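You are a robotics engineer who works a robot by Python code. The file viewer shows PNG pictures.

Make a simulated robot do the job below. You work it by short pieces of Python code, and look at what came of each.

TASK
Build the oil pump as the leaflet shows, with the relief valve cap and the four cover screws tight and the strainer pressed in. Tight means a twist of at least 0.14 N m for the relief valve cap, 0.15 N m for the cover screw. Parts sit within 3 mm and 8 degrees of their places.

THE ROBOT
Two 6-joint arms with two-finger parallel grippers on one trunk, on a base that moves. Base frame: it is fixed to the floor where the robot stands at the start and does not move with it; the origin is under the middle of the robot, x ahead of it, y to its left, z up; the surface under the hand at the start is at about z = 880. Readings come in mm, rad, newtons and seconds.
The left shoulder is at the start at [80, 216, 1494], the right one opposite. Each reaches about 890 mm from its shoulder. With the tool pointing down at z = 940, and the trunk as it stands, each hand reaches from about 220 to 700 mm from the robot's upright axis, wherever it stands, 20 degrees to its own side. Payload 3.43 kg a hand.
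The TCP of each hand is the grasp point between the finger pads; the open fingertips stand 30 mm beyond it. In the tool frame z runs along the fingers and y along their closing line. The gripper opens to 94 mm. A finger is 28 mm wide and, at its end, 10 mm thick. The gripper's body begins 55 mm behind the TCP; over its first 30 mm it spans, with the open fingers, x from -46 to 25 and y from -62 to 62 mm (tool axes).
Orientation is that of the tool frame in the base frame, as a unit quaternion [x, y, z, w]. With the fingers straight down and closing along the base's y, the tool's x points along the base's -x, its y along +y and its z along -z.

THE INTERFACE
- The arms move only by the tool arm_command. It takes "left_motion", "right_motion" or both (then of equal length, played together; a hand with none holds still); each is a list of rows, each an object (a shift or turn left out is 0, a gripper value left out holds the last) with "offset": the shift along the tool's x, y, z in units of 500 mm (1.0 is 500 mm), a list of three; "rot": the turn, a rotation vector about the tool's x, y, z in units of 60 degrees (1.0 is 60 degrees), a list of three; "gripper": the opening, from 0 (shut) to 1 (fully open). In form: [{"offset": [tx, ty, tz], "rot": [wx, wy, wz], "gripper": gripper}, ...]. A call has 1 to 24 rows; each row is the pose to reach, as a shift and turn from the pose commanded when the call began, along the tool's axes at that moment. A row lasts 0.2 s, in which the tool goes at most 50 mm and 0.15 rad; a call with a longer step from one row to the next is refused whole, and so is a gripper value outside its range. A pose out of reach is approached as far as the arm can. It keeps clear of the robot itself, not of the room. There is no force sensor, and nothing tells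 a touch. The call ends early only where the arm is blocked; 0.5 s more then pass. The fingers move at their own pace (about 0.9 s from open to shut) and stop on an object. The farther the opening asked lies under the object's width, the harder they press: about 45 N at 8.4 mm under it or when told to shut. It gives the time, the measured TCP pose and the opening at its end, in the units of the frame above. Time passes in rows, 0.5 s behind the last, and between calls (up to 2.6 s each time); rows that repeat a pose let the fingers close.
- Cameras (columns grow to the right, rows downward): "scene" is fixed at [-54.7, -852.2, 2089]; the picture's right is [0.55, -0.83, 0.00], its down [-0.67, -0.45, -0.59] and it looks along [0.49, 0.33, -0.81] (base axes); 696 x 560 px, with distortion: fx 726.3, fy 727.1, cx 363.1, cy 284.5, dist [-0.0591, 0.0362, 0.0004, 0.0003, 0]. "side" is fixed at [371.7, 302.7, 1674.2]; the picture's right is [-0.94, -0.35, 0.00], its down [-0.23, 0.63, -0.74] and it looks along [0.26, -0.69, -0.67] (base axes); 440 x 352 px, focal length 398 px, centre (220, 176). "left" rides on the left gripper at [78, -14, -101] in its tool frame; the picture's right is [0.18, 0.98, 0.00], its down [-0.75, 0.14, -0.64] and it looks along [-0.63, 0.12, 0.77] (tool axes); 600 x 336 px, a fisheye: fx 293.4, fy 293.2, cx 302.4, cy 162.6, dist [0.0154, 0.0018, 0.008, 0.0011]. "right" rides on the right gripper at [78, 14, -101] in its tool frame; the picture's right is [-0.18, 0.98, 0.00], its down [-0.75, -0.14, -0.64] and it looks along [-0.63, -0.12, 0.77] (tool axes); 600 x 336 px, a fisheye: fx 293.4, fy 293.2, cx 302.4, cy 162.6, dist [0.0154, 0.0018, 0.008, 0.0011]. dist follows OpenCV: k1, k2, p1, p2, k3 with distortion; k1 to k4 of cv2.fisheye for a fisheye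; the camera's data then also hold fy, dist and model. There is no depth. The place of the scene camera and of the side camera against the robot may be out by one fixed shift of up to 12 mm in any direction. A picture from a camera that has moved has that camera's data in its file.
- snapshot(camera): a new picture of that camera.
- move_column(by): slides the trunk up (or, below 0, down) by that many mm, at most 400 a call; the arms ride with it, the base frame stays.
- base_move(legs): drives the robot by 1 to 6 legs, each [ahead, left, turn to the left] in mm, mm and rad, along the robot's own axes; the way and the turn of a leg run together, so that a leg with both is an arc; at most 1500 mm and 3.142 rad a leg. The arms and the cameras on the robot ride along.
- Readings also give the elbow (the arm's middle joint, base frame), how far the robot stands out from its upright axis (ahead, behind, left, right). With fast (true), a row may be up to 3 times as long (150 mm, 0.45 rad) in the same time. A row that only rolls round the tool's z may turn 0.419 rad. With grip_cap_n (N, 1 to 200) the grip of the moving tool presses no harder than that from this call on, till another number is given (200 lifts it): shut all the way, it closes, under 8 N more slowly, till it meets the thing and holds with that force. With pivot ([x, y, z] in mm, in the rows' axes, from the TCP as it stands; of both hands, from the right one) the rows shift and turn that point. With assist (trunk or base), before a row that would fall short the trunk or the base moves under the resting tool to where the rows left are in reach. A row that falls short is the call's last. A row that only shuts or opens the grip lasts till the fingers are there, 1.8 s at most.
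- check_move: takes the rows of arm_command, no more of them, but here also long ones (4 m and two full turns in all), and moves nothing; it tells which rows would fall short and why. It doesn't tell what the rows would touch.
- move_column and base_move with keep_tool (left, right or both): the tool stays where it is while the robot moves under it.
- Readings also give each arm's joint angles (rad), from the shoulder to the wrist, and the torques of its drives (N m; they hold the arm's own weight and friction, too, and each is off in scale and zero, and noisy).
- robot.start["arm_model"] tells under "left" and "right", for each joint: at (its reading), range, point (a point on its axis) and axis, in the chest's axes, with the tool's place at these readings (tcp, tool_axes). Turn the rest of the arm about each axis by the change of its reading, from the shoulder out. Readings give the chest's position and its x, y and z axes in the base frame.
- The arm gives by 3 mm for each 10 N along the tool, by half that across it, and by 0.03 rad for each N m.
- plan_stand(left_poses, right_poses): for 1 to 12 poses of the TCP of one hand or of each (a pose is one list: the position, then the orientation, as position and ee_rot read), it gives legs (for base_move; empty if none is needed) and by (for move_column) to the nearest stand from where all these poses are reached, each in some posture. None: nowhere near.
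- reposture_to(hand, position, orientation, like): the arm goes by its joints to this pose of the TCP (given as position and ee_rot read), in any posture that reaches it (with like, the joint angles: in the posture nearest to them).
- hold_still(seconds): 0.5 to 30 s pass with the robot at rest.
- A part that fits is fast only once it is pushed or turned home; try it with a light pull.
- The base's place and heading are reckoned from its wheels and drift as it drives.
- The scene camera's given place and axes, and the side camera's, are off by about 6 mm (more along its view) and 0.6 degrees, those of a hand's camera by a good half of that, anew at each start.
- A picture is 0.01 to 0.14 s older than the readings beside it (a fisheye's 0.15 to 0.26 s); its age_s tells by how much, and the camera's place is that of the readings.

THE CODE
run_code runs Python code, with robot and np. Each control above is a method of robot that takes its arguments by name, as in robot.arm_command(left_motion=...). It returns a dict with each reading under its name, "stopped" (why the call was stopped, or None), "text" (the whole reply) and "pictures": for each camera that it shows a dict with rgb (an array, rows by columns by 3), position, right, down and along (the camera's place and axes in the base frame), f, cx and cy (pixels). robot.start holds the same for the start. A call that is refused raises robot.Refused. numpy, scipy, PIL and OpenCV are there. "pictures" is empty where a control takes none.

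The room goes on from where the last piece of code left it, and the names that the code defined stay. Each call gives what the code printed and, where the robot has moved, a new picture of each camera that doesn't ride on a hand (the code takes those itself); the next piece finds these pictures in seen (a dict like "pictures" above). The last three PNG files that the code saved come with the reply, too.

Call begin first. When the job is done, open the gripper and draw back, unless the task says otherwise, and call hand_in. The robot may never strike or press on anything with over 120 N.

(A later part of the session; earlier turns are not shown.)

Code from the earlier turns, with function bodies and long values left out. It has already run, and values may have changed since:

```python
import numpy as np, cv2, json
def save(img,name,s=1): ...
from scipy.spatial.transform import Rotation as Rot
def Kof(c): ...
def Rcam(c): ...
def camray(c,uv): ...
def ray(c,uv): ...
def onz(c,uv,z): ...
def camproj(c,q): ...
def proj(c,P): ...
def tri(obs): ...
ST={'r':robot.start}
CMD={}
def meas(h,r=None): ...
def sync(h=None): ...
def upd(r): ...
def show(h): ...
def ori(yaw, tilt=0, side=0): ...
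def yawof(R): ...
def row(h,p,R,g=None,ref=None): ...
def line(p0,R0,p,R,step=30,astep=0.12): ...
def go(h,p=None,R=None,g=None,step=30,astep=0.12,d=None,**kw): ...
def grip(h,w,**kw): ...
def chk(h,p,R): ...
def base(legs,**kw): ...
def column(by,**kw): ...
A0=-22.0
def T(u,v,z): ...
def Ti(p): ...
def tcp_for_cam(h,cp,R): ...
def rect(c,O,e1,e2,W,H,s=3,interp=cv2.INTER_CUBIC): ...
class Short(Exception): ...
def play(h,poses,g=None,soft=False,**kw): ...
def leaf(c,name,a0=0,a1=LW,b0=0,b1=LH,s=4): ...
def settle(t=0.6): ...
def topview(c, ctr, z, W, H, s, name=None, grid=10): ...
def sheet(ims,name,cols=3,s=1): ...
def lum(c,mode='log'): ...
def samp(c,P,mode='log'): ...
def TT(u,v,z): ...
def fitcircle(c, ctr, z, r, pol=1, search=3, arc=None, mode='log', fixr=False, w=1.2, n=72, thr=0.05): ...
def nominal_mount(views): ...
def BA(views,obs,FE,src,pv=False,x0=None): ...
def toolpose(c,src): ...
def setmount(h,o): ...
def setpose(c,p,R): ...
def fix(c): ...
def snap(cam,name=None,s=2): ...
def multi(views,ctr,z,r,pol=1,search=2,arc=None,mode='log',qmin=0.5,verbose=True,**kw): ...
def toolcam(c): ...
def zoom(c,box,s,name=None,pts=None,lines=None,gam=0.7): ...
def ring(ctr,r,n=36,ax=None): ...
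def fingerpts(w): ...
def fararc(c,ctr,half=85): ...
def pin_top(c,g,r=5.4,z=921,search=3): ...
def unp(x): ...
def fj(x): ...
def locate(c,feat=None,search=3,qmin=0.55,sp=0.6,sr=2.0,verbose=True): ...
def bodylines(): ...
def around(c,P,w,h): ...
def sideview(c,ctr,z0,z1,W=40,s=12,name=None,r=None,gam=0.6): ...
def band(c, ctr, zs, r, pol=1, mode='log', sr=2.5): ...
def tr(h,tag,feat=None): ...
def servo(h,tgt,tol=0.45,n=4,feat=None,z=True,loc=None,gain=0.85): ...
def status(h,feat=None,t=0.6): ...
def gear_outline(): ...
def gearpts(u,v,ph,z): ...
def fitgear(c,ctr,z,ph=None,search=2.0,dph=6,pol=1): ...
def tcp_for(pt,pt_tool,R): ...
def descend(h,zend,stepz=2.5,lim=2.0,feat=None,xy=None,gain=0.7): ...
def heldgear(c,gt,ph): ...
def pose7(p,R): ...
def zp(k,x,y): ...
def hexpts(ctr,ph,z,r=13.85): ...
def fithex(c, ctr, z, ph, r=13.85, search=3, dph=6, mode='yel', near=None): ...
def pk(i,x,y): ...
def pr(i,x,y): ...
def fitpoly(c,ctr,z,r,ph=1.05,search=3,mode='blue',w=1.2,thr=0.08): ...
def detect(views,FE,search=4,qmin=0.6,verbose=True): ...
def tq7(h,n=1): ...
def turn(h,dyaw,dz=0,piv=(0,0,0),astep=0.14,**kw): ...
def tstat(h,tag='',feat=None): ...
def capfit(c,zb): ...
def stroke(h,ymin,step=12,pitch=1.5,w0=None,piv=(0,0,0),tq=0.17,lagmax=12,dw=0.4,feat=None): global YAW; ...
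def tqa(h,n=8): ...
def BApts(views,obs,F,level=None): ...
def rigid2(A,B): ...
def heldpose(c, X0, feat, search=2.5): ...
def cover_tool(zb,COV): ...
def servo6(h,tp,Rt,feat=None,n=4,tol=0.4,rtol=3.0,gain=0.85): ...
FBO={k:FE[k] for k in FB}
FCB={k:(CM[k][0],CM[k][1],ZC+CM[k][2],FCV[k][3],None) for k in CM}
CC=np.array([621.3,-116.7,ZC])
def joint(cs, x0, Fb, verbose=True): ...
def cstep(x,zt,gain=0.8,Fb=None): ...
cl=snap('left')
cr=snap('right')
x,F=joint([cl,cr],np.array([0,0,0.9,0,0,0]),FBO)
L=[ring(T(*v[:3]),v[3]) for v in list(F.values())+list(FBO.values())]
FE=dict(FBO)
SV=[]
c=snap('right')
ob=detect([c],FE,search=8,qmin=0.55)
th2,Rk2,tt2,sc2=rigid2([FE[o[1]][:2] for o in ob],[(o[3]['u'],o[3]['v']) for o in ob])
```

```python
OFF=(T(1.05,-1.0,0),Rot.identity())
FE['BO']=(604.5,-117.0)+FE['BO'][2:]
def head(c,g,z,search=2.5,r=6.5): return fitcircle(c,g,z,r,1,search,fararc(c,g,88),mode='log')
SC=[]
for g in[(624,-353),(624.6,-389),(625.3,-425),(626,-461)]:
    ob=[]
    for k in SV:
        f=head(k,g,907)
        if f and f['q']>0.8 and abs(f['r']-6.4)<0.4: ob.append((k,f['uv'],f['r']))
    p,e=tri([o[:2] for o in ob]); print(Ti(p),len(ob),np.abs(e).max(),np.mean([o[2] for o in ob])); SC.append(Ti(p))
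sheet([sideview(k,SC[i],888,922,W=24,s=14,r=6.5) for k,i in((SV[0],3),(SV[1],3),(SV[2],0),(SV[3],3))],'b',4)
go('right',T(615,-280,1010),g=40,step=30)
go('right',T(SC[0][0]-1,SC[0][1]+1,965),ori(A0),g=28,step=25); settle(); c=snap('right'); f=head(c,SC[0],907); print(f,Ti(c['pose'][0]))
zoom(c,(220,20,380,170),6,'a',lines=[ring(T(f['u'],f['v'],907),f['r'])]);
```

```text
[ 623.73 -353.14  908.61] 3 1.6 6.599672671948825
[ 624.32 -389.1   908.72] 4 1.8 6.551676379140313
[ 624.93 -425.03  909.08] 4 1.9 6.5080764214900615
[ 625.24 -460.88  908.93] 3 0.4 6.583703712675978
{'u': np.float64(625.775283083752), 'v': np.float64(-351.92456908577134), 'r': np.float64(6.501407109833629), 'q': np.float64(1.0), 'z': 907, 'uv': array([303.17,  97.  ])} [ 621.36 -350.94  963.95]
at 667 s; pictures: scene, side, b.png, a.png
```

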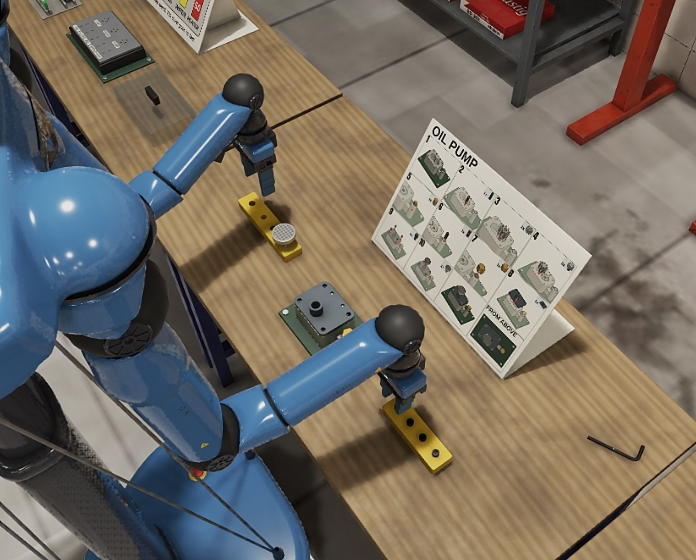

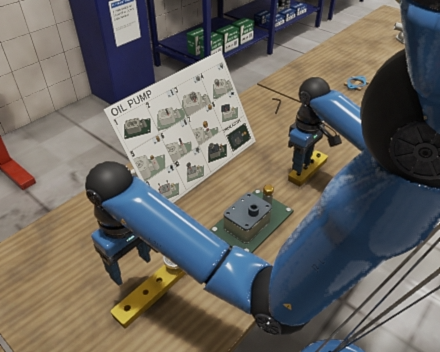

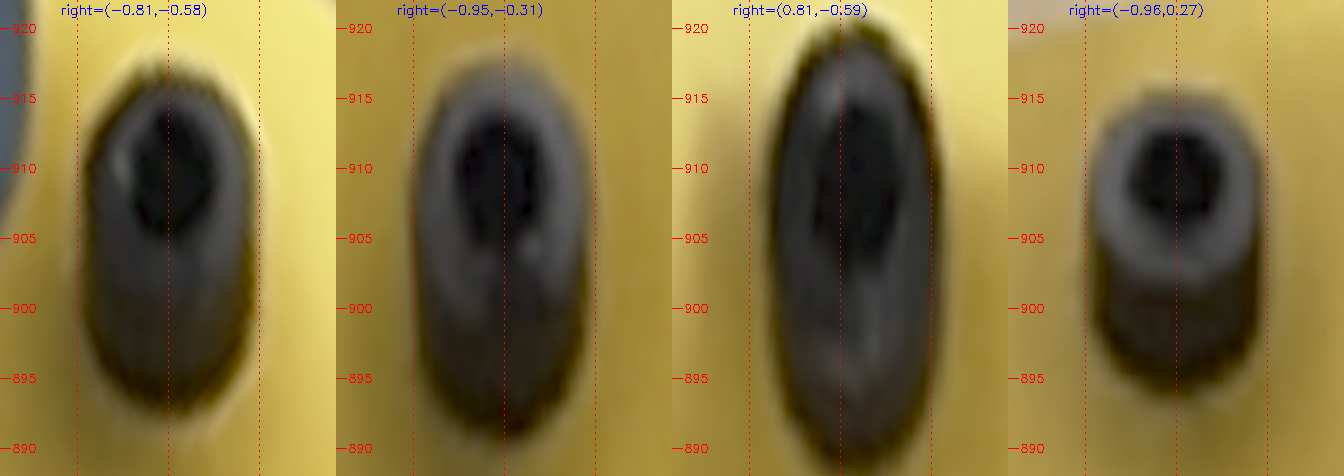

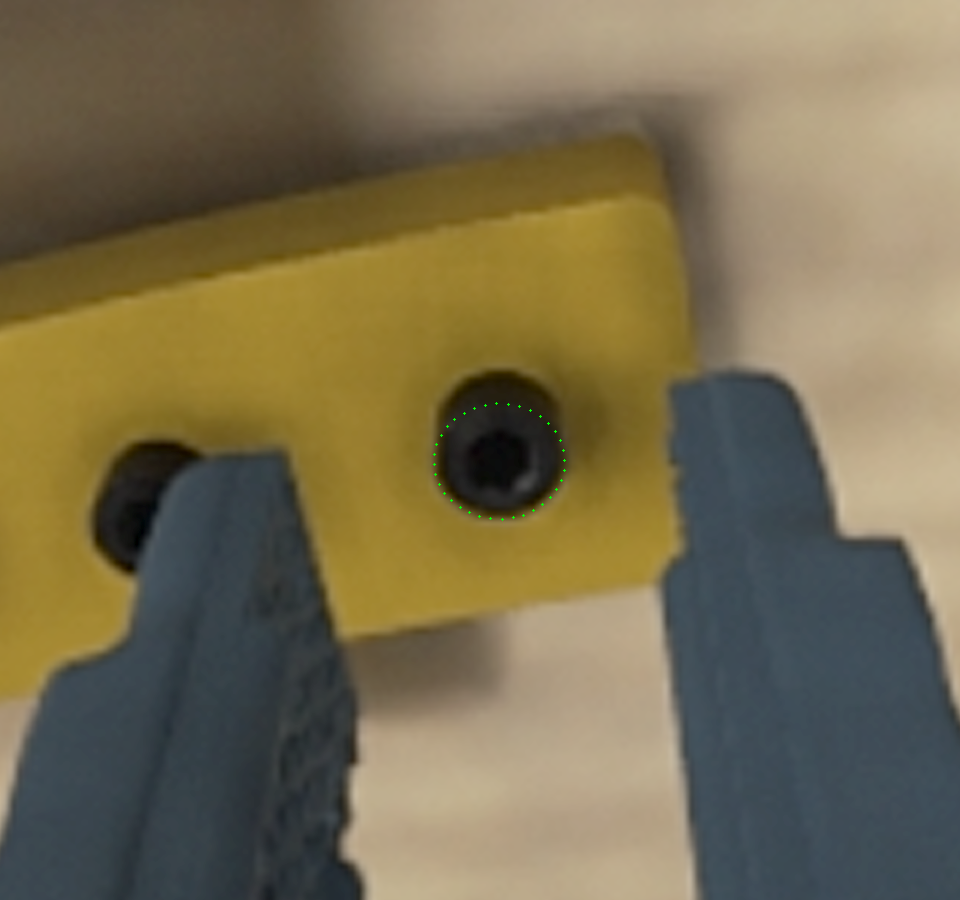

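```python
ZH=908.8
def head_in_tool(c,g,z):
    f=head(c,g,z,search=3.5); p,R=c['pose']; return R.inv().apply(T(f['u'],f['v'],z)-p),f
def pick_screw(g):
    go('right',T(g[0],g[1],950),ori(A0),g=26,step=25); settle(); c=snap('right')
    t,f=head_in_tool(c,g,ZH); print(t,f['q'],f['r']); assert f['q']>0.7
    go('right',d=T(f['u'],f['v'],931.6)-c['pose'][0],step=6)
    for i in range(4):
        settle(); c=snap('right'); t,f=head_in_tool(c,g,ZH); print(' in tool',t,f['q'],f['r']); assert np.hypot(*t[:2])<3 and f['q']>0.7
        if np.hypot(*t[:2])<0.55 and abs(t[2]-22.8)<1.0: break
        go('right',d=c['pose'][1].apply([t[0]*.85,t[1]*.85,(t[2]-22.8)*.6]))
    c0=c
    print(grip('right',0,grip_cap_n=35)); settle(); c1=snap('right')
    go('right',d=[0,0,18],step=4); go('right',d=[0,0,62],step=20); settle(); c=snap('right'); show('right')
    return t,c0,c1,c
t,c0,c1,c2=pick_screw(SC[0])
def toolring(c,pt,r): return c['pose'][0]+c['pose'][1].apply(ring(pt,r))
sheet([zoom(k,(265,75,345,155),7,lines=[toolring(k,t,6.5),toolring(k,t+[0,0,9.2+14],3.8)]) for k in(c0,c1,c2)],'b',3)
```

```text
[-0.06  0.11 39.97] 1.0 6.37906347767716
 in tool [-0.8   1.52 23.25] 0.9166666666666666 6.351284439081193
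 in tool [-0.19  0.32 23.46] 0.9722222222222222 6.346585203428929
11.8
right t 676.1 p [ 446.2 -559.1 1011.5] z-axis [-0.  0. -1.] yaw -22.0 w 11.8 q [0.098, 0.016, 0.0, 1.944, 0.0, -1.96, -0.098] err [-1.07  0.83 -1.06]
at 676 s; pictures: scene, side, b.png
```

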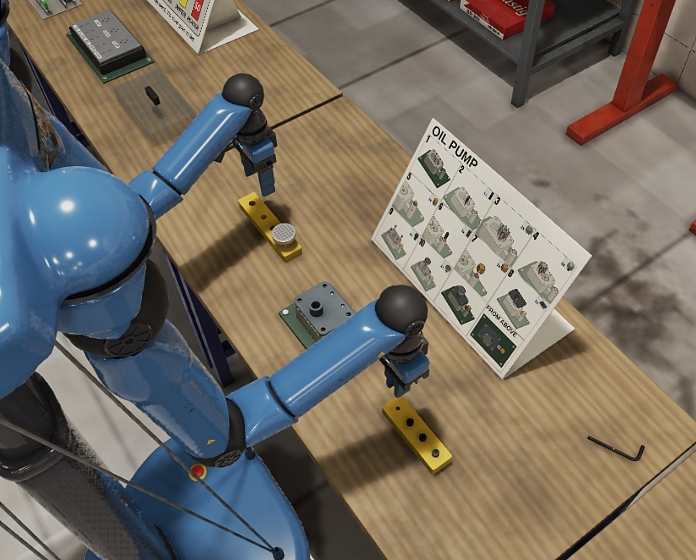

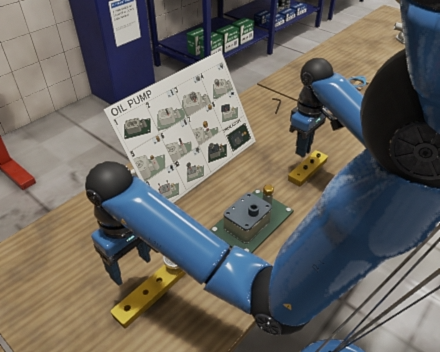

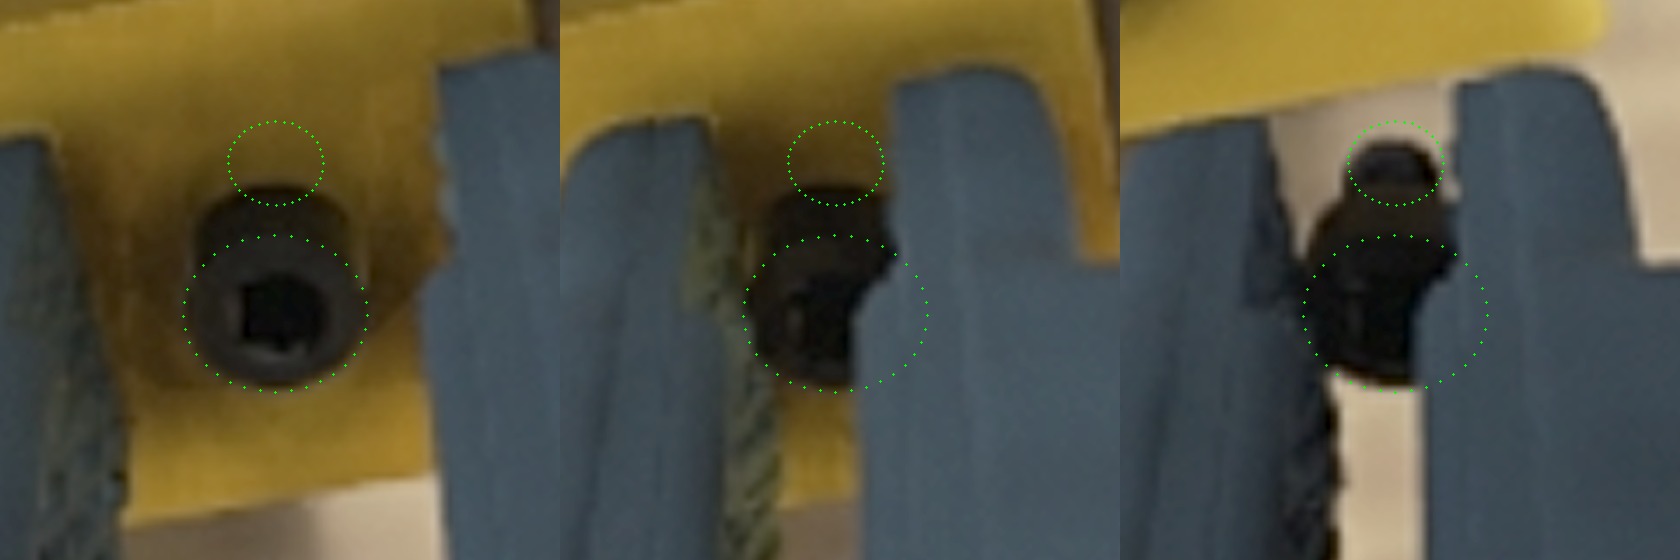

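```python
st=np.array([0.0,0.0,t[2]+9.2+12])
HK='FR'; HP=np.array(FE[HK][:3]); R0=ori(A0)
go('left',T(700,60,1000),ori(A0-35),g=0,step=35); go('left',T(680,15,975),ori(A0-38))
go('right',T(650,-250,1012),step=30); go('right',T(HP[0]-1,HP[1]+1,1012),step=25)
tg=np.r_[HP[:2],HP[2]+5+st[2]]; go('right',T(tg[0]-1,tg[1]+1,tg[2]),step=8)
c=servo('right',tg,tol=0.45,n=4); locate(c)
cl=locate(snap('left'))
sheet([sideview(k,HP,930,975,W=30,s=16,r=3.9) for k in(c,cl)],'a',2)
print(*band(cl,HP,[951,952.5,954],3.9,sr=2),sep='\n')
zoom(c,(130,0,480,220),3,'b',lines=bodylines());
```

```text
servo n 5 err [-0.41 -1.37  0.42]
 servo n 5 err [ 0.95 -0.35 -0.16]
 servo n 5 err [-0.21  0.23 -0.78]
locate right ['bFR', 'FL', 'DR', 'DL', 'BO'] corr [ 0.27  0.61  0.37 -1.87  3.76 -0.51] res 0.27 tcp [ 651.28 -157.46  995.89]
locate left ['bFL', 'FR', 'FL', 'NL', 'DR', 'DL', 'BO'] corr [-0.17  0.87  1.05  1.33 -1.97 -1.67] res 0.28 tcp [679.09  14.73 976.46]
[[951.     0.46   2.96]
 [952.5    0.53   3.46]
 [954.     0.59   3.82]]
[-0.98 -0.2 ]
at 685 s; pictures: scene, side, a.png, b.png
```

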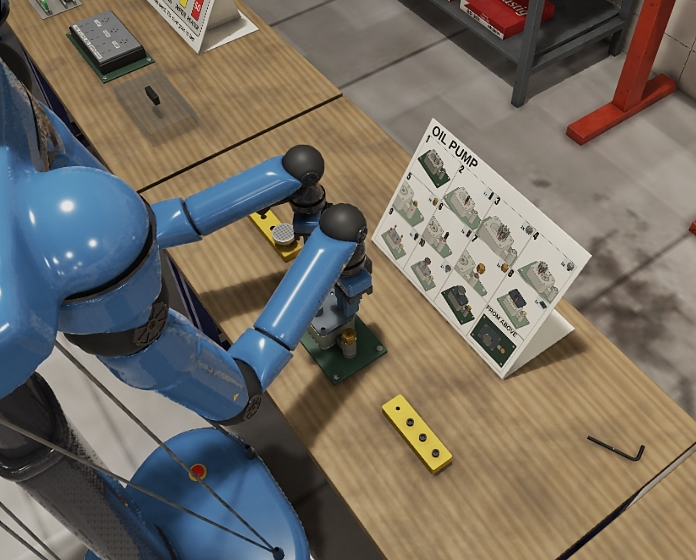

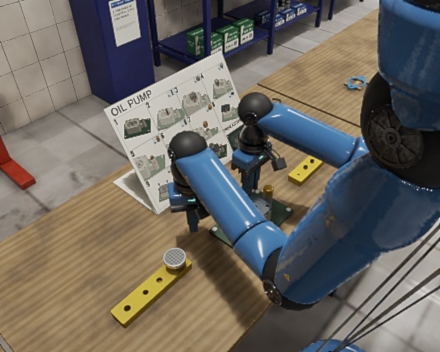

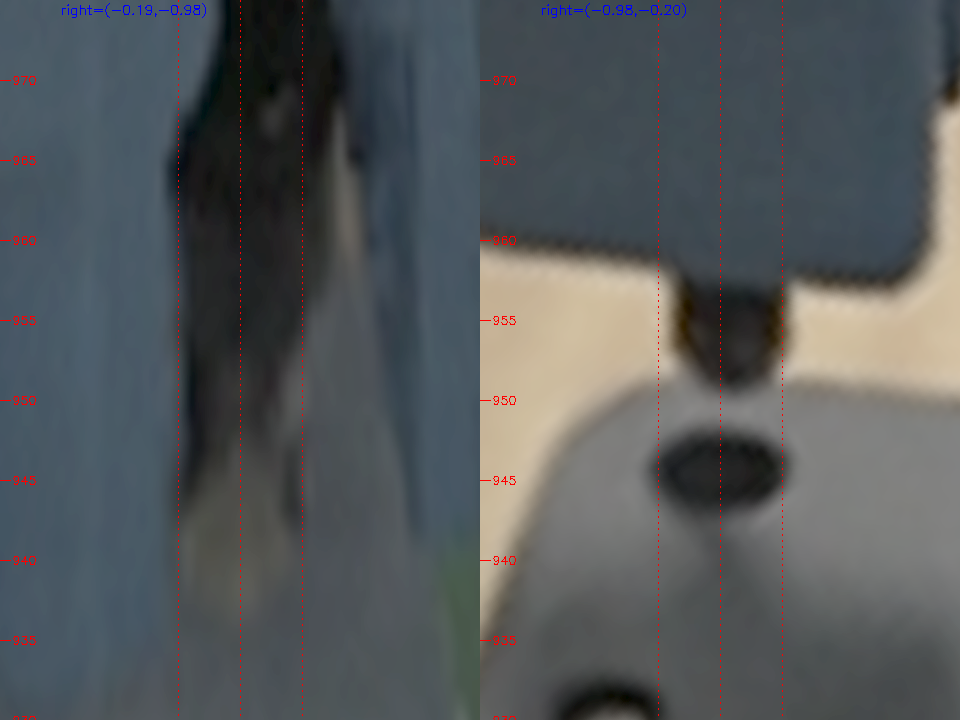

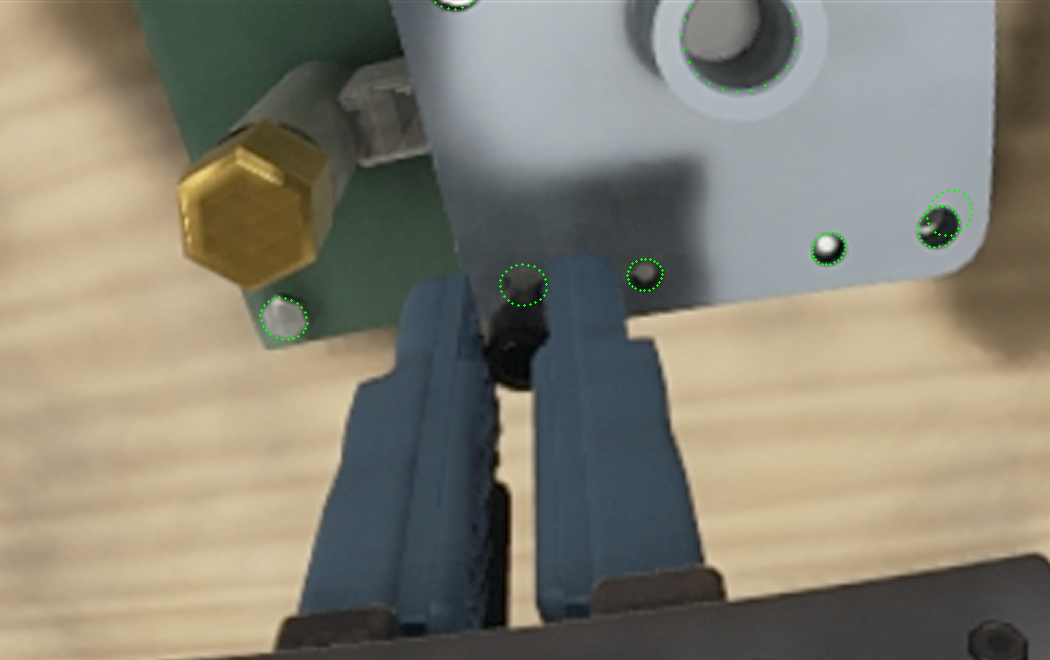

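```python
BOF=FE.pop('BO')
st=np.array([0.7,0.0,43.9])
go('left',T(740,150,1010),ori(A0-10),step=35)
xy=HP[:2]+[0.7,0]
c=servo('right',np.r_[xy,992],tol=0.4,n=4)
c,ok=descend('right',977,stepz=2,lim=2.0,xy=xy,gain=0.5)
zoom(c,(200,20,400,200),5,'b',lines=bodylines());
```

```text
servo n 4 err [ 0.67  0.67 -4.39]
 servo n 4 err [ 0.21  0.2  -1.32]
 servo n 4 err [-0.2   0.21  0.53]
 true [ 652.05 -157.38  991.42] n 4 true-cmd [ 0.77 -0.42  0.94] rot [-1.41  2.63 -0.18] w 11.7 tq [-0.4, 12.79, 1.03, 8.02, 0.09, -0.07, 0.04]
 true [ 651.71 -158.04  989.63] n 5 true-cmd [ 0.58 -1.16  1.15] rot [-1.54  0.87 -0.96] w 11.7 tq [-0.26, 12.8, 1.17, 7.57, 0.05, -0.09, 0.04]
 true [ 651.81 -157.62  987.35] n 5 true-cmd [ 0.64 -1.15  0.87] rot [-1.62  0.78 -1.31] w 11.7 tq [-0.43, 12.34, 1.13, 7.75, 0.1, -0.1, 0.02]
 true [ 652.52 -157.54  985.16] n 5 true-cmd [ 1.38 -1.27  0.68] rot [-1.74  2.62  0.16] w 11.7 tq [-0.6, 12.8, 0.96, 7.88, 0.15, -0.08, -0.04]
 true [ 651.1  -157.21  982.97] n 3 true-cmd [ 0.33 -1.09  0.49] rot [-0.78  1.83 -0.63] w 11.7 tq [-0.83, 12.83, 1.0, 7.95, 0.11, -0.04, 0.0]
 true [ 651.23 -157.48  981.16] n 3 true-cmd [ 0.13 -1.36  0.68] rot [-1.09  2.56  0.24] w 11.7 tq [-0.96, 12.35, 1.06, 7.21, 0.08, 0.15, 0.03]
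 true [ 651.18 -157.41  981.12] n 4 true-cmd [-0.2  -1.41  2.64] rot [-1.93  0.7  -0.16] w 11.8 tq [-1.35, 12.1, 1.07, 6.53, 0.38, 0.65, 0.02]
 true [ 651.17 -157.32  981.03] n 3 true-cmd [-0.5  -1.41  4.55] rot [-3.49  0.27 -1.76] w 11.8 tq [-1.73, 11.02, 1.21, 5.14, 0.7, 1.13, 0.07]
HELD UP
at 698 s; pictures: scene, side, b.png
```

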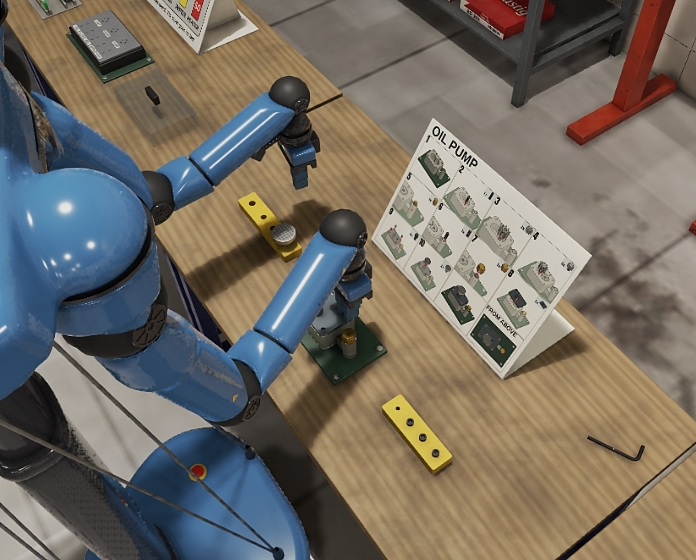

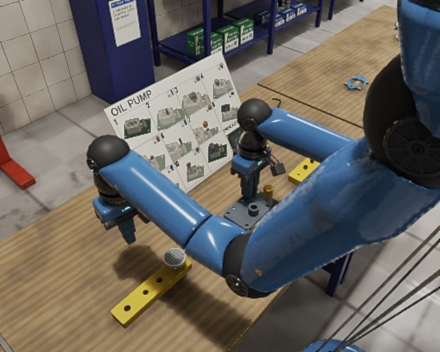

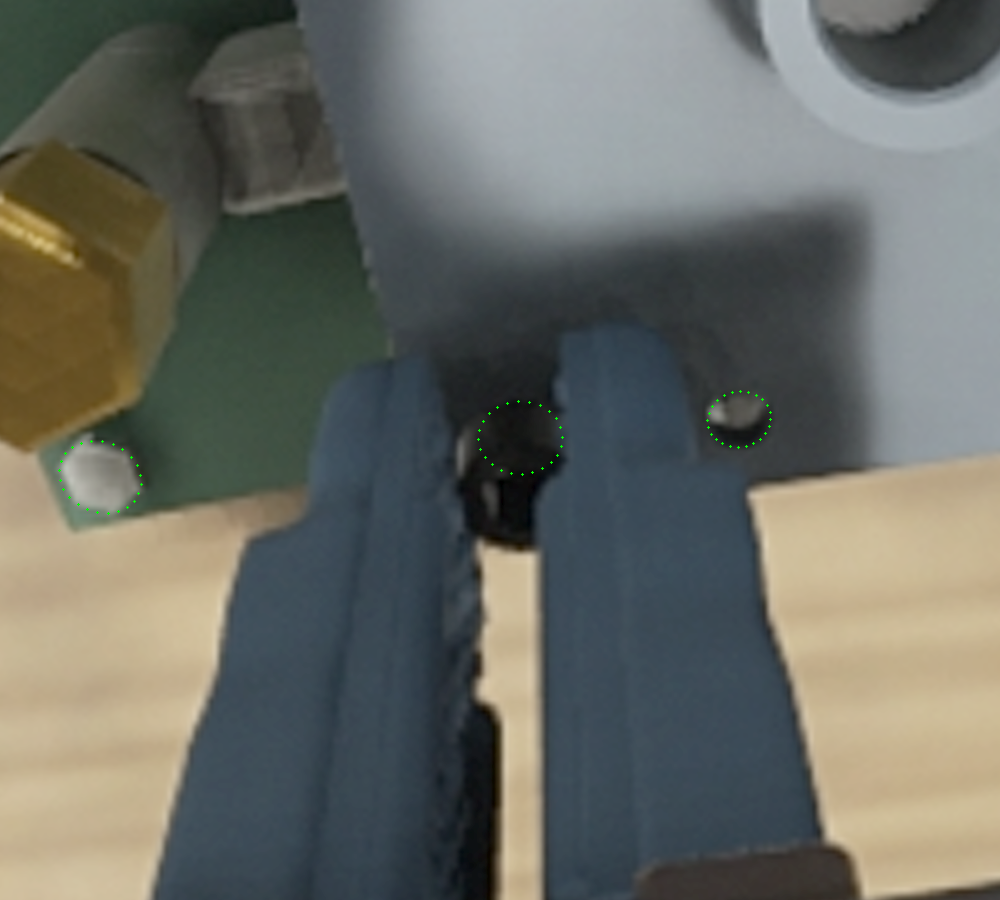

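```python
go('right',d=T(-0.7,-0.2,2.2)); c=tstat('right'); print(tqa('right',6).mean()); w0=ST['r']['right_width']
YAW=0
c,hit=stroke('right',-140,step=20,pitch=1.25,w0=w0,dw=0.8)
zoom(c,(200,20,400,200),5,'b',lines=bodylines());
```

```text
yaw -0.0 true [ 651.21 -157.39  981.1 ] n 3 t-c [ 0.24 -1.28  2.42] rot [-2.7  1.4 -0.3] w 11.8 tq [6.46, 0.5, 0.64, 0.0] q7 0.405
0.021666666666666667
-20 yaw -19.8 true [ 650.89 -157.51  981.17] n 5 t-c [-0.08 -1.4   2.56] rot [-3.7  0.9  3.2] w 11.8 tq [6.2, 0.47, 0.6, 0.06] q7 0.749
-40 yaw -40.1 true [ 650.78 -157.41  981.19] n 4 t-c [-0.19 -1.3   2.65] rot [-5.1  0.7 -1.6] w 11.8 tq [6.1, 0.4, 0.67, 0.04] q7 1.105
-60 yaw -60.1 true [ 650.51 -157.44  981.21] n 4 t-c [-0.46 -1.33  2.74] rot [-3.3 -4.7 -1.2] w 11.8 tq [6.47, 0.73, 0.52, 0.02] q7 1.454
-80 yaw -80.0 true [ 650.41 -157.38  980.9 ] n 3 t-c [-0.56 -1.27  2.5 ] rot [-4.6 -2.1 -0.5] w 11.8 tq [6.44, 0.48, 0.55, 0.08] q7 1.801
-100 yaw -100.0 true [ 650.47 -157.27  980.95] n 5 t-c [-0.5  -1.17  2.62] rot [-1.2 -3.9  0.7] w 11.9 tq [5.95, 0.48, 0.06, 0.03] q7 2.149
-120 yaw -119.9 true [ 650.41 -157.33  980.8 ] n 5 t-c [-0.56 -1.22  2.54] rot [ 2.7 -1.6  2.1] w 11.9 tq [6.17, 0.19, 0.28, 0.06] q7 2.494
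-140 yaw -139.9 true [ 650.38 -157.17  980.59] n 5 t-c [-0.59 -1.07  2.4 ] rot [ 2.  -0.1  2.2] w 11.9 tq [6.63, -0.12, 0.45, 0.06] q7 2.843
at 712 s; pictures: scene, side, b.png
```

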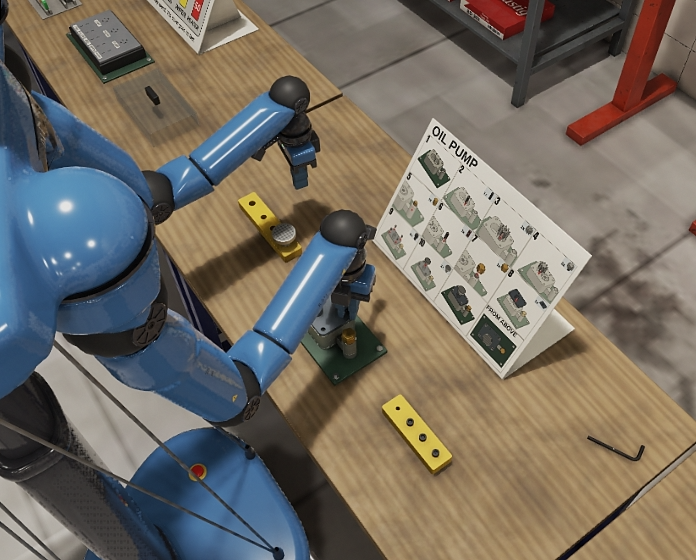

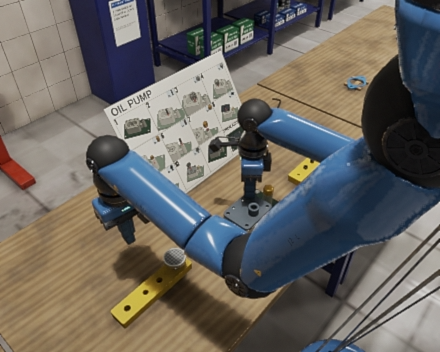

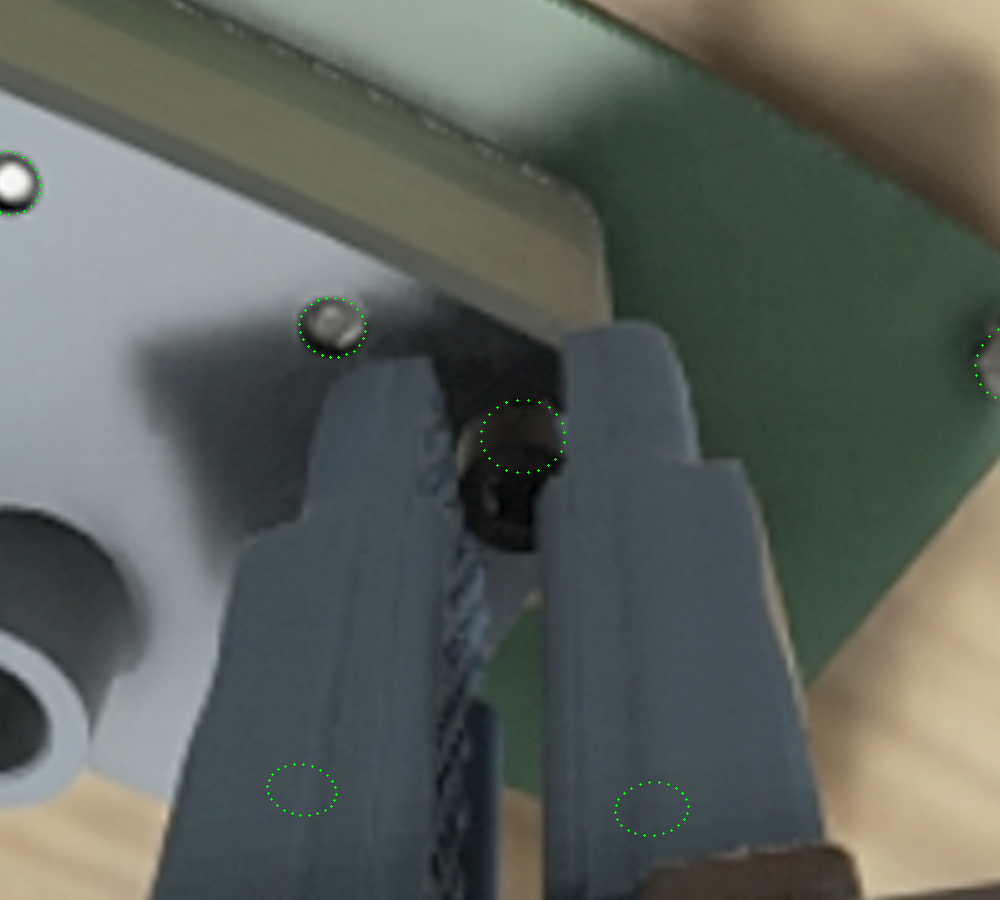

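```python
SS={}
def brief(h,tag,pr=True):
    settle(0.5); c=locate_q(snap(h)); r=ST['r']; p,R=c['pose']; lag=Ti((R*CMD[h][1].inv()).as_rotvec()*1000)[2]
    if pr: print(tag,'p',Ti(p),'n',c['n'],'t-c',Ti(p-CMD[h][0]),'lag %.1f'%lag,'w',r[h+'_width'],'tq',r[h+'_joint torques'][3:])
    return c,lag
import io,contextlib
def locate_q(c,feat=None):
    with contextlib.redirect_stdout(io.StringIO()): return locate(c,feat,verbose=False)
def regrip(hp,ytop=180,force=45):
    global YAW
    c,_=brief('right','',False); zt=Ti(c['pose'][0])[2]
    go('right',d=[0,0,1.5]); grip('right',23); settle(0.4)
    q7=ST['r']['right_joint angles'][6]; up=min(ytop-YAW,np.degrees(q7+2.85))
    turn('right',up,astep=0.35); YAW+=up
    c=servo('right',[hp[0],hp[1],max(zt,HP[2]+32.7+0.6)],tol=0.5,n=3)
    grip('right',0,grip_cap_n=force); settle(0.4); go('right',d=[0,0,-1.2])
def drive(hp,fine_from=600,max_total=1500):
    global YAW
    while SS['tot']<max_total:
        step=20 if SS['tot']<fine_from else 10
        if ST['r']['right_joint angles'][6]+np.radians(step)>2.92:
            regrip(hp); brief('right','regrip yaw %d'%YAW)
        turn('right',-step,dz=-1.25*step/360); YAW-=step; SS['tot']+=step
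        c,lag=brief('right','tot %d yaw %d'%(SS['tot'],YAW),pr=SS['tot']%60==0)
        if ST['r']['right_joint torques'][6]>0.13 or lag>9:
            v=tqa('right',5).mean(); print('  check tot',SS['tot'],'mean %.3f lag %.1f'%(v,lag),Ti(c['pose'][0]))
            if v>0.11: return c,True
    return c,False
SS['tot']=140
FE.pop('FR')
c,hit=drive(HP)
zoom(c,(200,20,400,200),5,'b',lines=bodylines());
```

```text
Traceback (most recent call last):
  File "code86", line 32, in <module>
    c,hit=drive(HP)
          ~~~~~^^^^
  File "code86", line 23, in drive
    regrip(hp); brief('right','regrip yaw %d'%YAW)
    ~~~~~~^^^^
  File "code86", line 13, in regrip
    go('right',d=[0,0,1.5]); grip('right',23); settle(0.4)
                                               ~~~~~~^^^^^
  File "code8", line 3, in settle
    upd(robot.hold_still(seconds=t))
        ~~~~~~~~~~~~~~~~^^^^^^^^^^^
Refused: 0.4 is not a number from 0.5 to 30
at 714 s; pictures: scene, side
```

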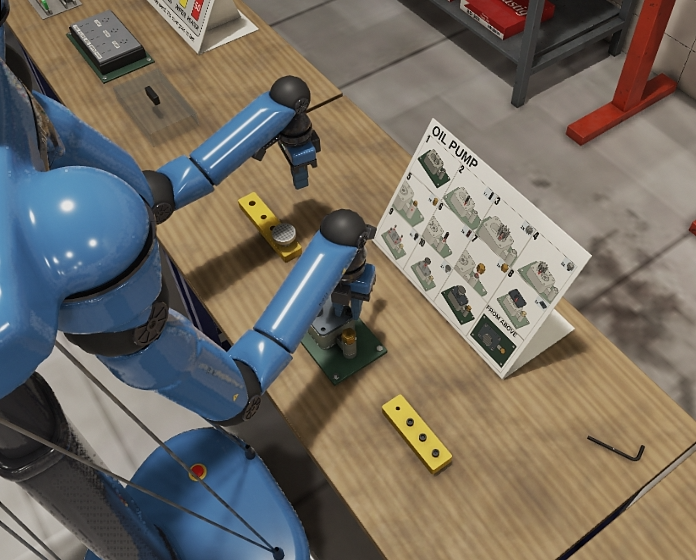

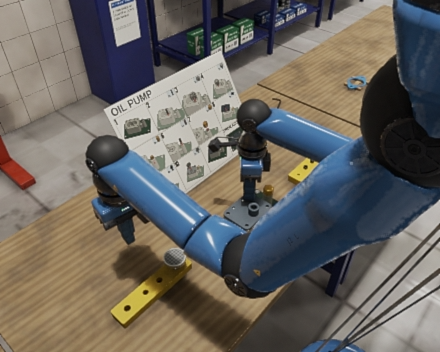

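```python
def settle(t=0.6): upd(robot.hold_still(seconds=max(0.5,t)))
c,hit=drive(HP)
zoom(c,(200,20,400,200),5,'b',lines=bodylines());
```

```text
servo n 6 err [-0.68 -0.32 -1.85]
 servo n 6 err [ 0.54 -0.16 -0.45]
 servo n 6 err [ 0.08 -0.23  0.64]
regrip yaw 180 p [ 651.16 -157.02  978.89] n 5 t-c [ 0.31 -0.51  0.85] lag -2.3 w 11.6 tq [7.64, 0.22, 0.05, 0.0]
tot 180 yaw 140 p [ 651.5  -157.42  978.91] n 3 t-c [ 0.65 -0.91  1.  ] lag -6.1 w 11.6 tq [8.16, 0.39, 0.72, 0.0]
tot 240 yaw 80 p [ 650.93 -157.53  978.24] n 2 t-c [ 0.07 -1.02  0.54] lag -4.4 w 11.6 tq [6.54, 0.74, 0.29, -0.01]
tot 300 yaw 20 p [ 650.59 -157.34  978.1 ] n 4 t-c [-0.27 -0.83  0.62] lag 0.8 w 11.6 tq [7.12, 0.32, 0.39, 0.09]
tot 360 yaw -40 p [ 650.28 -157.23  978.25] n 4 t-c [-0.58 -0.72  0.98] lag -4.4 w 11.5 tq [7.76, -0.16, 0.39, -0.04]
tot 420 yaw -100 p [ 650.67 -156.86  978.01] n 5 t-c [-0.18 -0.35  0.94] lag -2.7 w 11.5 tq [7.29, -0.24, 0.51, 0.03]
 servo n 6 err [-0.99 -0.68  1.14]
 servo n 6 err [ 0.16 -0.48 -0.5 ]
 servo n 6 err [ 0.52  0.4  -0.2 ]
regrip yaw 180 p [ 650.62 -157.07  978.55] n 5 t-c [0.47 0.42 0.78] lag -0.5 w 11.8 tq [7.2, -0.28, -0.44, 0.05]
tot 480 yaw 160 p [ 651.25 -157.97  979.29] n 3 t-c [ 1.1  -0.48  1.59] lag -1.9 w 11.8 tq [6.32, -0.25, -0.35, 0.03]
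tot 540 yaw 100 p [ 650.94 -157.92  977.77] n 1 t-c [ 0.79 -0.43  0.27] lag -1.0 w 11.8 tq [6.19, 0.29, -0.12, 0.03]
tot 600 yaw 40 p [ 650.8  -157.3   977.93] n 6 t-c [0.66 0.2  0.65] lag 0.5 w 11.8 tq [6.73, 0.14, 0.13, 0.05]
tot 660 yaw -20 p [ 650.65 -157.42  977.72] n 5 t-c [0.5  0.07 0.64] lag -0.2 w 11.8 tq [6.47, 0.04, 0.09, 0.09]
tot 720 yaw -80 p [ 650.46 -157.3   977.61] n 3 t-c [0.31 0.19 0.74] lag -2.2 w 11.8 tq [6.65, -0.11, -0.3, 0.08]
tot 780 yaw -140 p [ 650.5  -157.19  977.46] n 4 t-c [0.35 0.3  0.8 ] lag -0.8 w 11.8 tq [6.57, -0.24, -0.41, 0.08]
 servo n 6 err [ 1.1 -0.2  0.4]
 servo n 6 err [0.2  0.36 0.59]
regrip yaw 180 p [ 650.95 -157.06  978.76] n 5 t-c [-0.14  0.6   1.46] lag -0.7 w 11.1 tq [6.73, -0.08, 0.19, 0.0]
tot 840 yaw 120 p [ 651.25 -157.58  978.67] n 2 t-c [0.17 0.08 1.58] lag 6.6 w 11.1 tq [6.84, -0.19, 0.28, -0.01]
tot 900 yaw 60 p [ 650.6  -157.66  978.28] n 5 t-c [-0.48 -0.    1.39] lag -2.4 w 11.1 tq [6.74, 0.09, 0.05, -0.03]
tot 960 yaw 0 p [ 650.71 -157.41  977.87] n 4 t-c [-0.38  0.25  1.2 ] lag -1.1 w 11.1 tq [7.25, -0.45, 0.24, 0.04]
tot 1020 yaw -60 p [ 650.37 -157.13  978.03] n 4 t-c [-0.72  0.53  1.56] lag 6.5 w 11.1 tq [7.88, -0.92, 0.2, 0.05]
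tot 1080 yaw -120 p [ 650.68 -156.89  977.7 ] n 5 t-c [-0.41  0.77  1.43] lag -1.2 w 11.1 tq [7.85, -0.72, -0.28, 0.01]
 servo n 6 err [ 0.08  0.6  -0.88]
 servo n 6 err [-0.7  -0.17  0.44]
 servo n 6 err [ 0.46 -0.01  0.83]
regrip yaw 180 p [ 650.58 -157.13  978.6 ] n 5 t-c [0.03 0.17 2.48] lag -3.9 w 11.6 tq [6.66, 0.06, 0.17, 0.02]
tot 1140 yaw 140 p [ 650.86 -157.24  978.55] n 4 t-c [0.31 0.06 2.57] lag -5.8 w 11.6 tq [5.98, -0.08, -0.36, 0.04]
tot 1200 yaw 80 p [ 650.95 -157.16  977.94] n 2 t-c [0.4  0.14 2.17] lag 1.7 w 11.5 tq [6.92, -0.15, -0.26, 0.01]
tot 1260 yaw 20 p [ 650.97 -157.39  977.86] n 4 t-c [ 0.42 -0.09  2.3 ] lag -0.7 w 11.5 tq [7.6, 0.11, -0.07, 0.05]
tot 1320 yaw -40 p [ 650.63 -157.53  977.94] n 4 t-c [ 0.07 -0.23  2.58] lag 4.1 w 11.5 tq [7.99, 0.13, 0.11, 0.0]
tot 1380 yaw -100 p [ 650.58 -157.28  977.64] n 5 t-c [0.03 0.02 2.49] lag -2.6 w 11.5 tq [7.0, 0.1, -0.63, 0.06]
 servo n 6 err [ 1.    0.23 -0.25]
 servo n 6 err [0.76 0.22 0.  ]
 servo n 6 err [-0.3  -0.56 -0.48]
regrip yaw 180 p [ 651.61 -156.98  978.94] n 5 t-c [-0.43 -0.07  3.84] lag -1.6 w 12.2 tq [6.72, 0.23, 0.23, -0.07]
tot 1440 yaw 160 p [ 652.06 -158.03  979.62] n 3 t-c [ 0.01 -1.12  4.6 ] lag 3.2 w 12.2 tq [6.74, 0.25, 0.17, 0.08]
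  check tot 1450 mean 0.090 lag 4.0 [ 651.6  -157.43  978.67]
  check tot 1460 mean 0.048 lag 4.6 [ 651.82 -157.81  978.76]
tot 1500 yaw 100 p [ 651.42 -158.02  979.09] n 1 t-c [-0.62 -1.11  4.27] lag 7.1 w 10.6 tq [7.13, 0.08, 0.68, 0.14]
  check tot 1500 mean 0.058 lag 7.1 [ 651.42 -158.02  979.09]
at 919 s; pictures: scene, side, b.png
```

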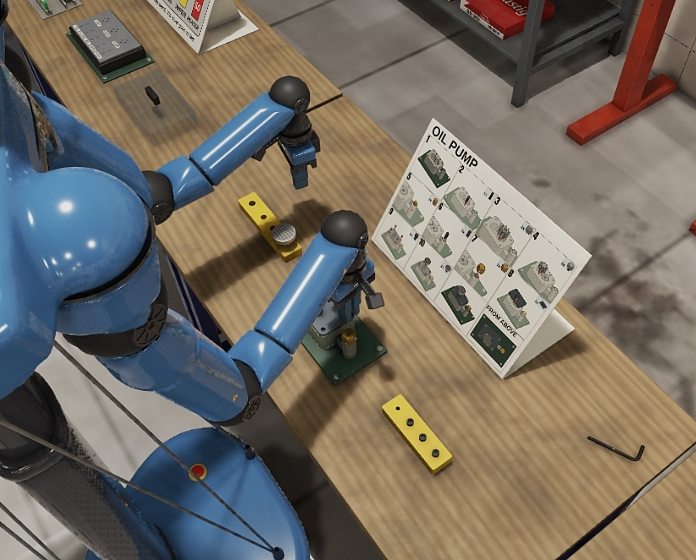

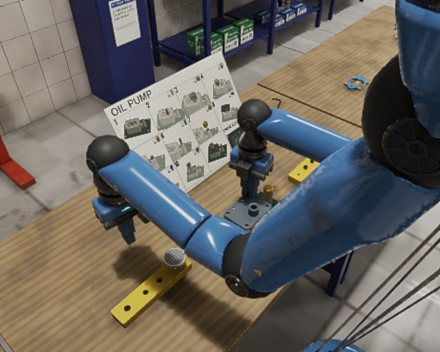

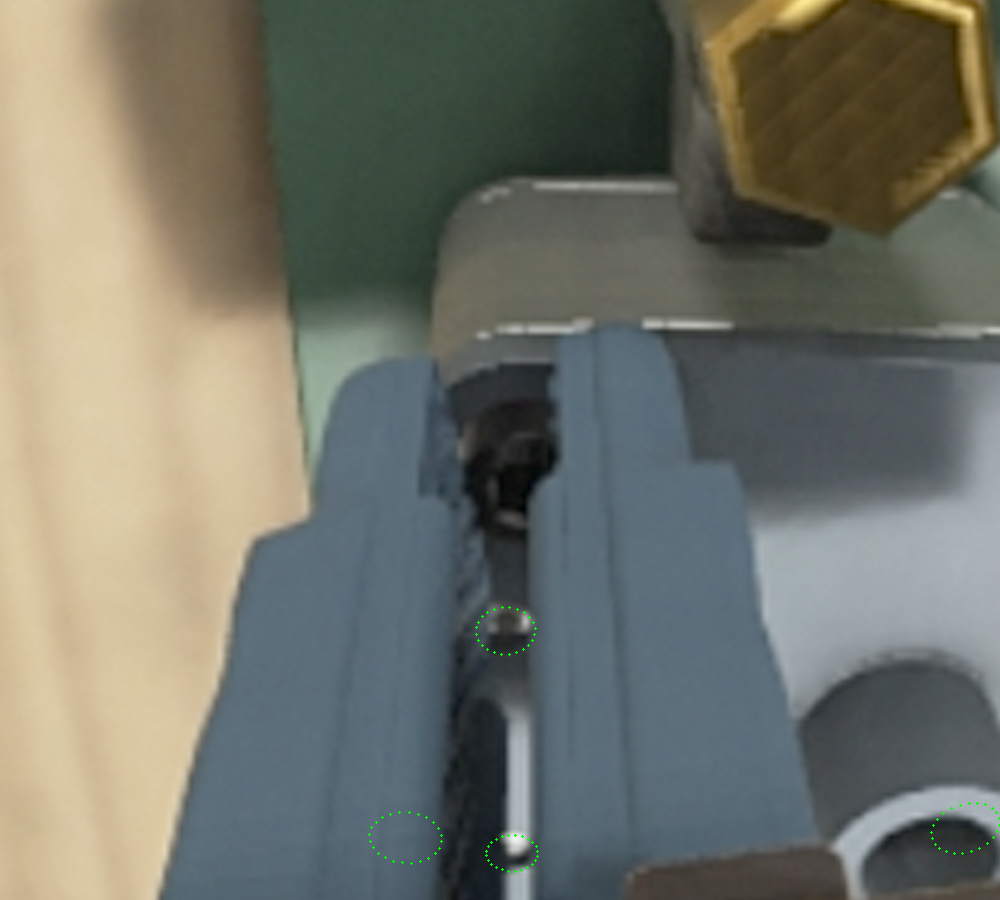

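```python
go('right',d=[0,0,3]); grip('right',24); settle(); turn('right',-100,astep=0.35); YAW-=100
def look_screw(hp,name=None,h='right'):
    settle(); c=locate_q(snap(h)); return c,(255*(topview(c,hp,954.8,20,20,25,grid=0)/255.)**0.45).astype(np.uint8)
go('right',d=[0,0,12],step=6); go('right',d=T(30,0,0),g=50)
k1,a=look_screw(HP)
go('left',T(690,20,990),ori(A0-38),step=35); go('left',T(675,-20,990),ori(A0-45)); settle(); cl=locate(snap('left'))
b=sideview(cl,HP,938,963,W=25,s=20,r=6.5)
sheet([a,b,sideview(k1,HP,938,963,W=25,s=20,r=6.5)],'a',3)
save(cl['rgb'],'l.png',2)
```

```text
locate left ['bFL', 'FL', 'NR', 'NL', 'DR', 'DL'] corr [ 0.64  1.26  0.78  0.77 -1.   -0.17] res 0.15 tcp [676.43 -21.69 992.39]
at 927 s; pictures: scene, side, a.png, l.png
```

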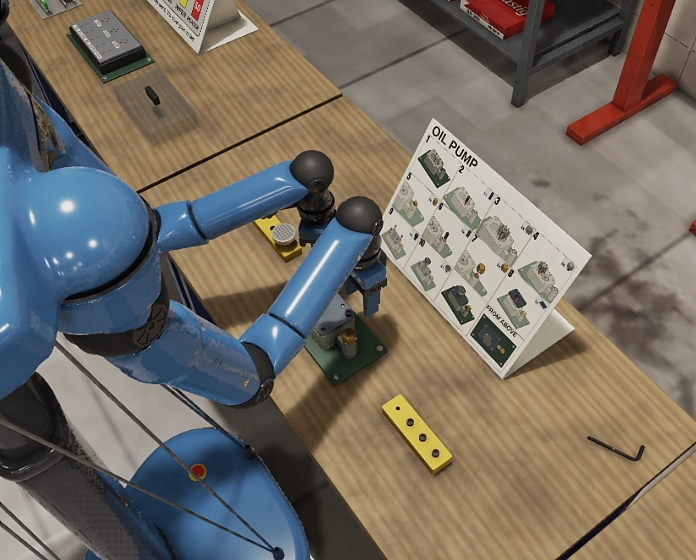

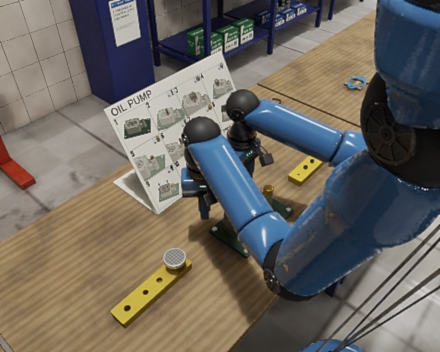

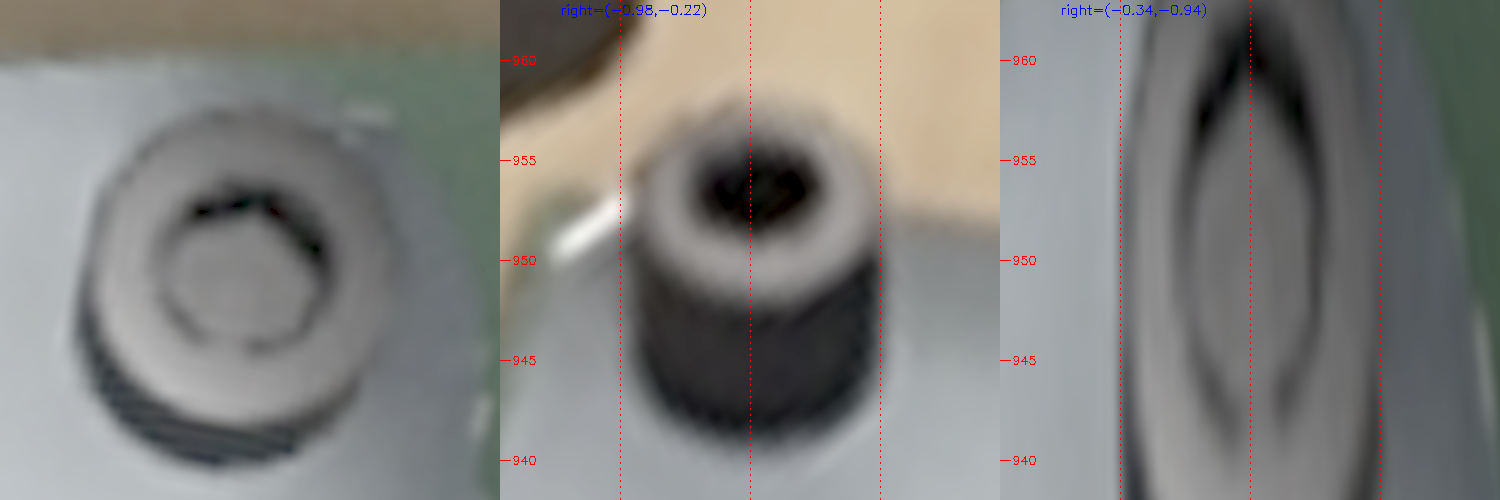

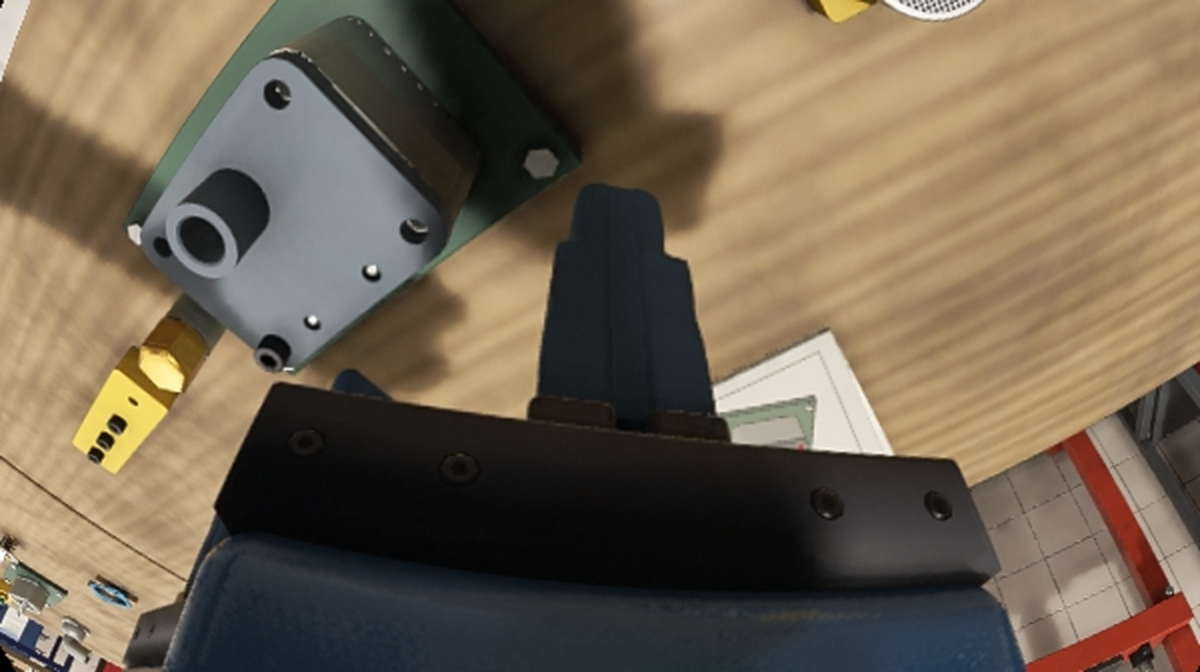

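```python
go('left',T(700,60,1005),ori(A0-20),step=35); go('left',T(740,150,1010),ori(A0-10),step=35)
ZS=953.5
def look_screw(hp,h='right'):
    settle(); c=locate_q(snap(h)); return c,(255*(topview(c,hp,ZS,20,20,25,grid=0)/255.)**0.45).astype(np.uint8)
k1,a=look_screw(HP); p_look=CMD['right']
go('right',d=T(-30,0,0),g=24); go('right',d=[0,0,-10],step=4)
c=servo('right',[HP[0],HP[1],976.6],tol=0.5,n=4)
print(grip('right',0,grip_cap_n=200)); settle(1); print(tqa('right',6).mean())
for s_ in(1,1,2,3,5,8,10):
    turn('right',-s_); YAW-=s_; t0=ST['r']['right_joint torques'][6]; v=tqa('right',5); c,lag=brief('right','',False); print(YAW,t0,v,'mean %.3f lag %.1f'%(v.mean(),lag),ST['r']['right_width'])
grip('right',24); settle(); go('right',d=[0,0,14],step=6); go('right',*p_look,g=50); YAW=0
k2,b=look_screw(HP); sheet([a,b],'a',2)
```

```text
servo n 3 err [-1.66 -0.2  -4.4 ]
 servo n 4 err [ 0.45 -0.55 -1.09]
 servo n 3 err [-0.26  0.76 -0.52]
 servo n 3 err [-0.28  0.82 -0.53]
11.8
-0.0033333333333333327
-1 0.15 [ 0.03  0.02 -0.05  0.    0.06] mean 0.012 lag -0.6 11.8
-2 0.0 [ 0.02 -0.01 -0.01  0.11  0.01] mean 0.024 lag 0.1 11.8
-4 0.15 [0.1  0.09 0.06 0.   0.12] mean 0.074 lag -2.3 11.7
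-7 0.2 [ 0.17  0.03  0.   -0.01  0.04] mean 0.046 lag 0.4 11.7
-12 0.17 [ 0.1   0.04  0.06 -0.01  0.02] mean 0.042 lag -2.1 11.3
-20 0.09 [ 0.05  0.09  0.03 -0.03 -0.02] mean 0.024 lag 2.6 11.3
-30 0.08 [0.07 0.08 0.07 0.04 0.05] mean 0.062 lag 4.7 11.4
at 970 s; pictures: scene, side, a.png
```

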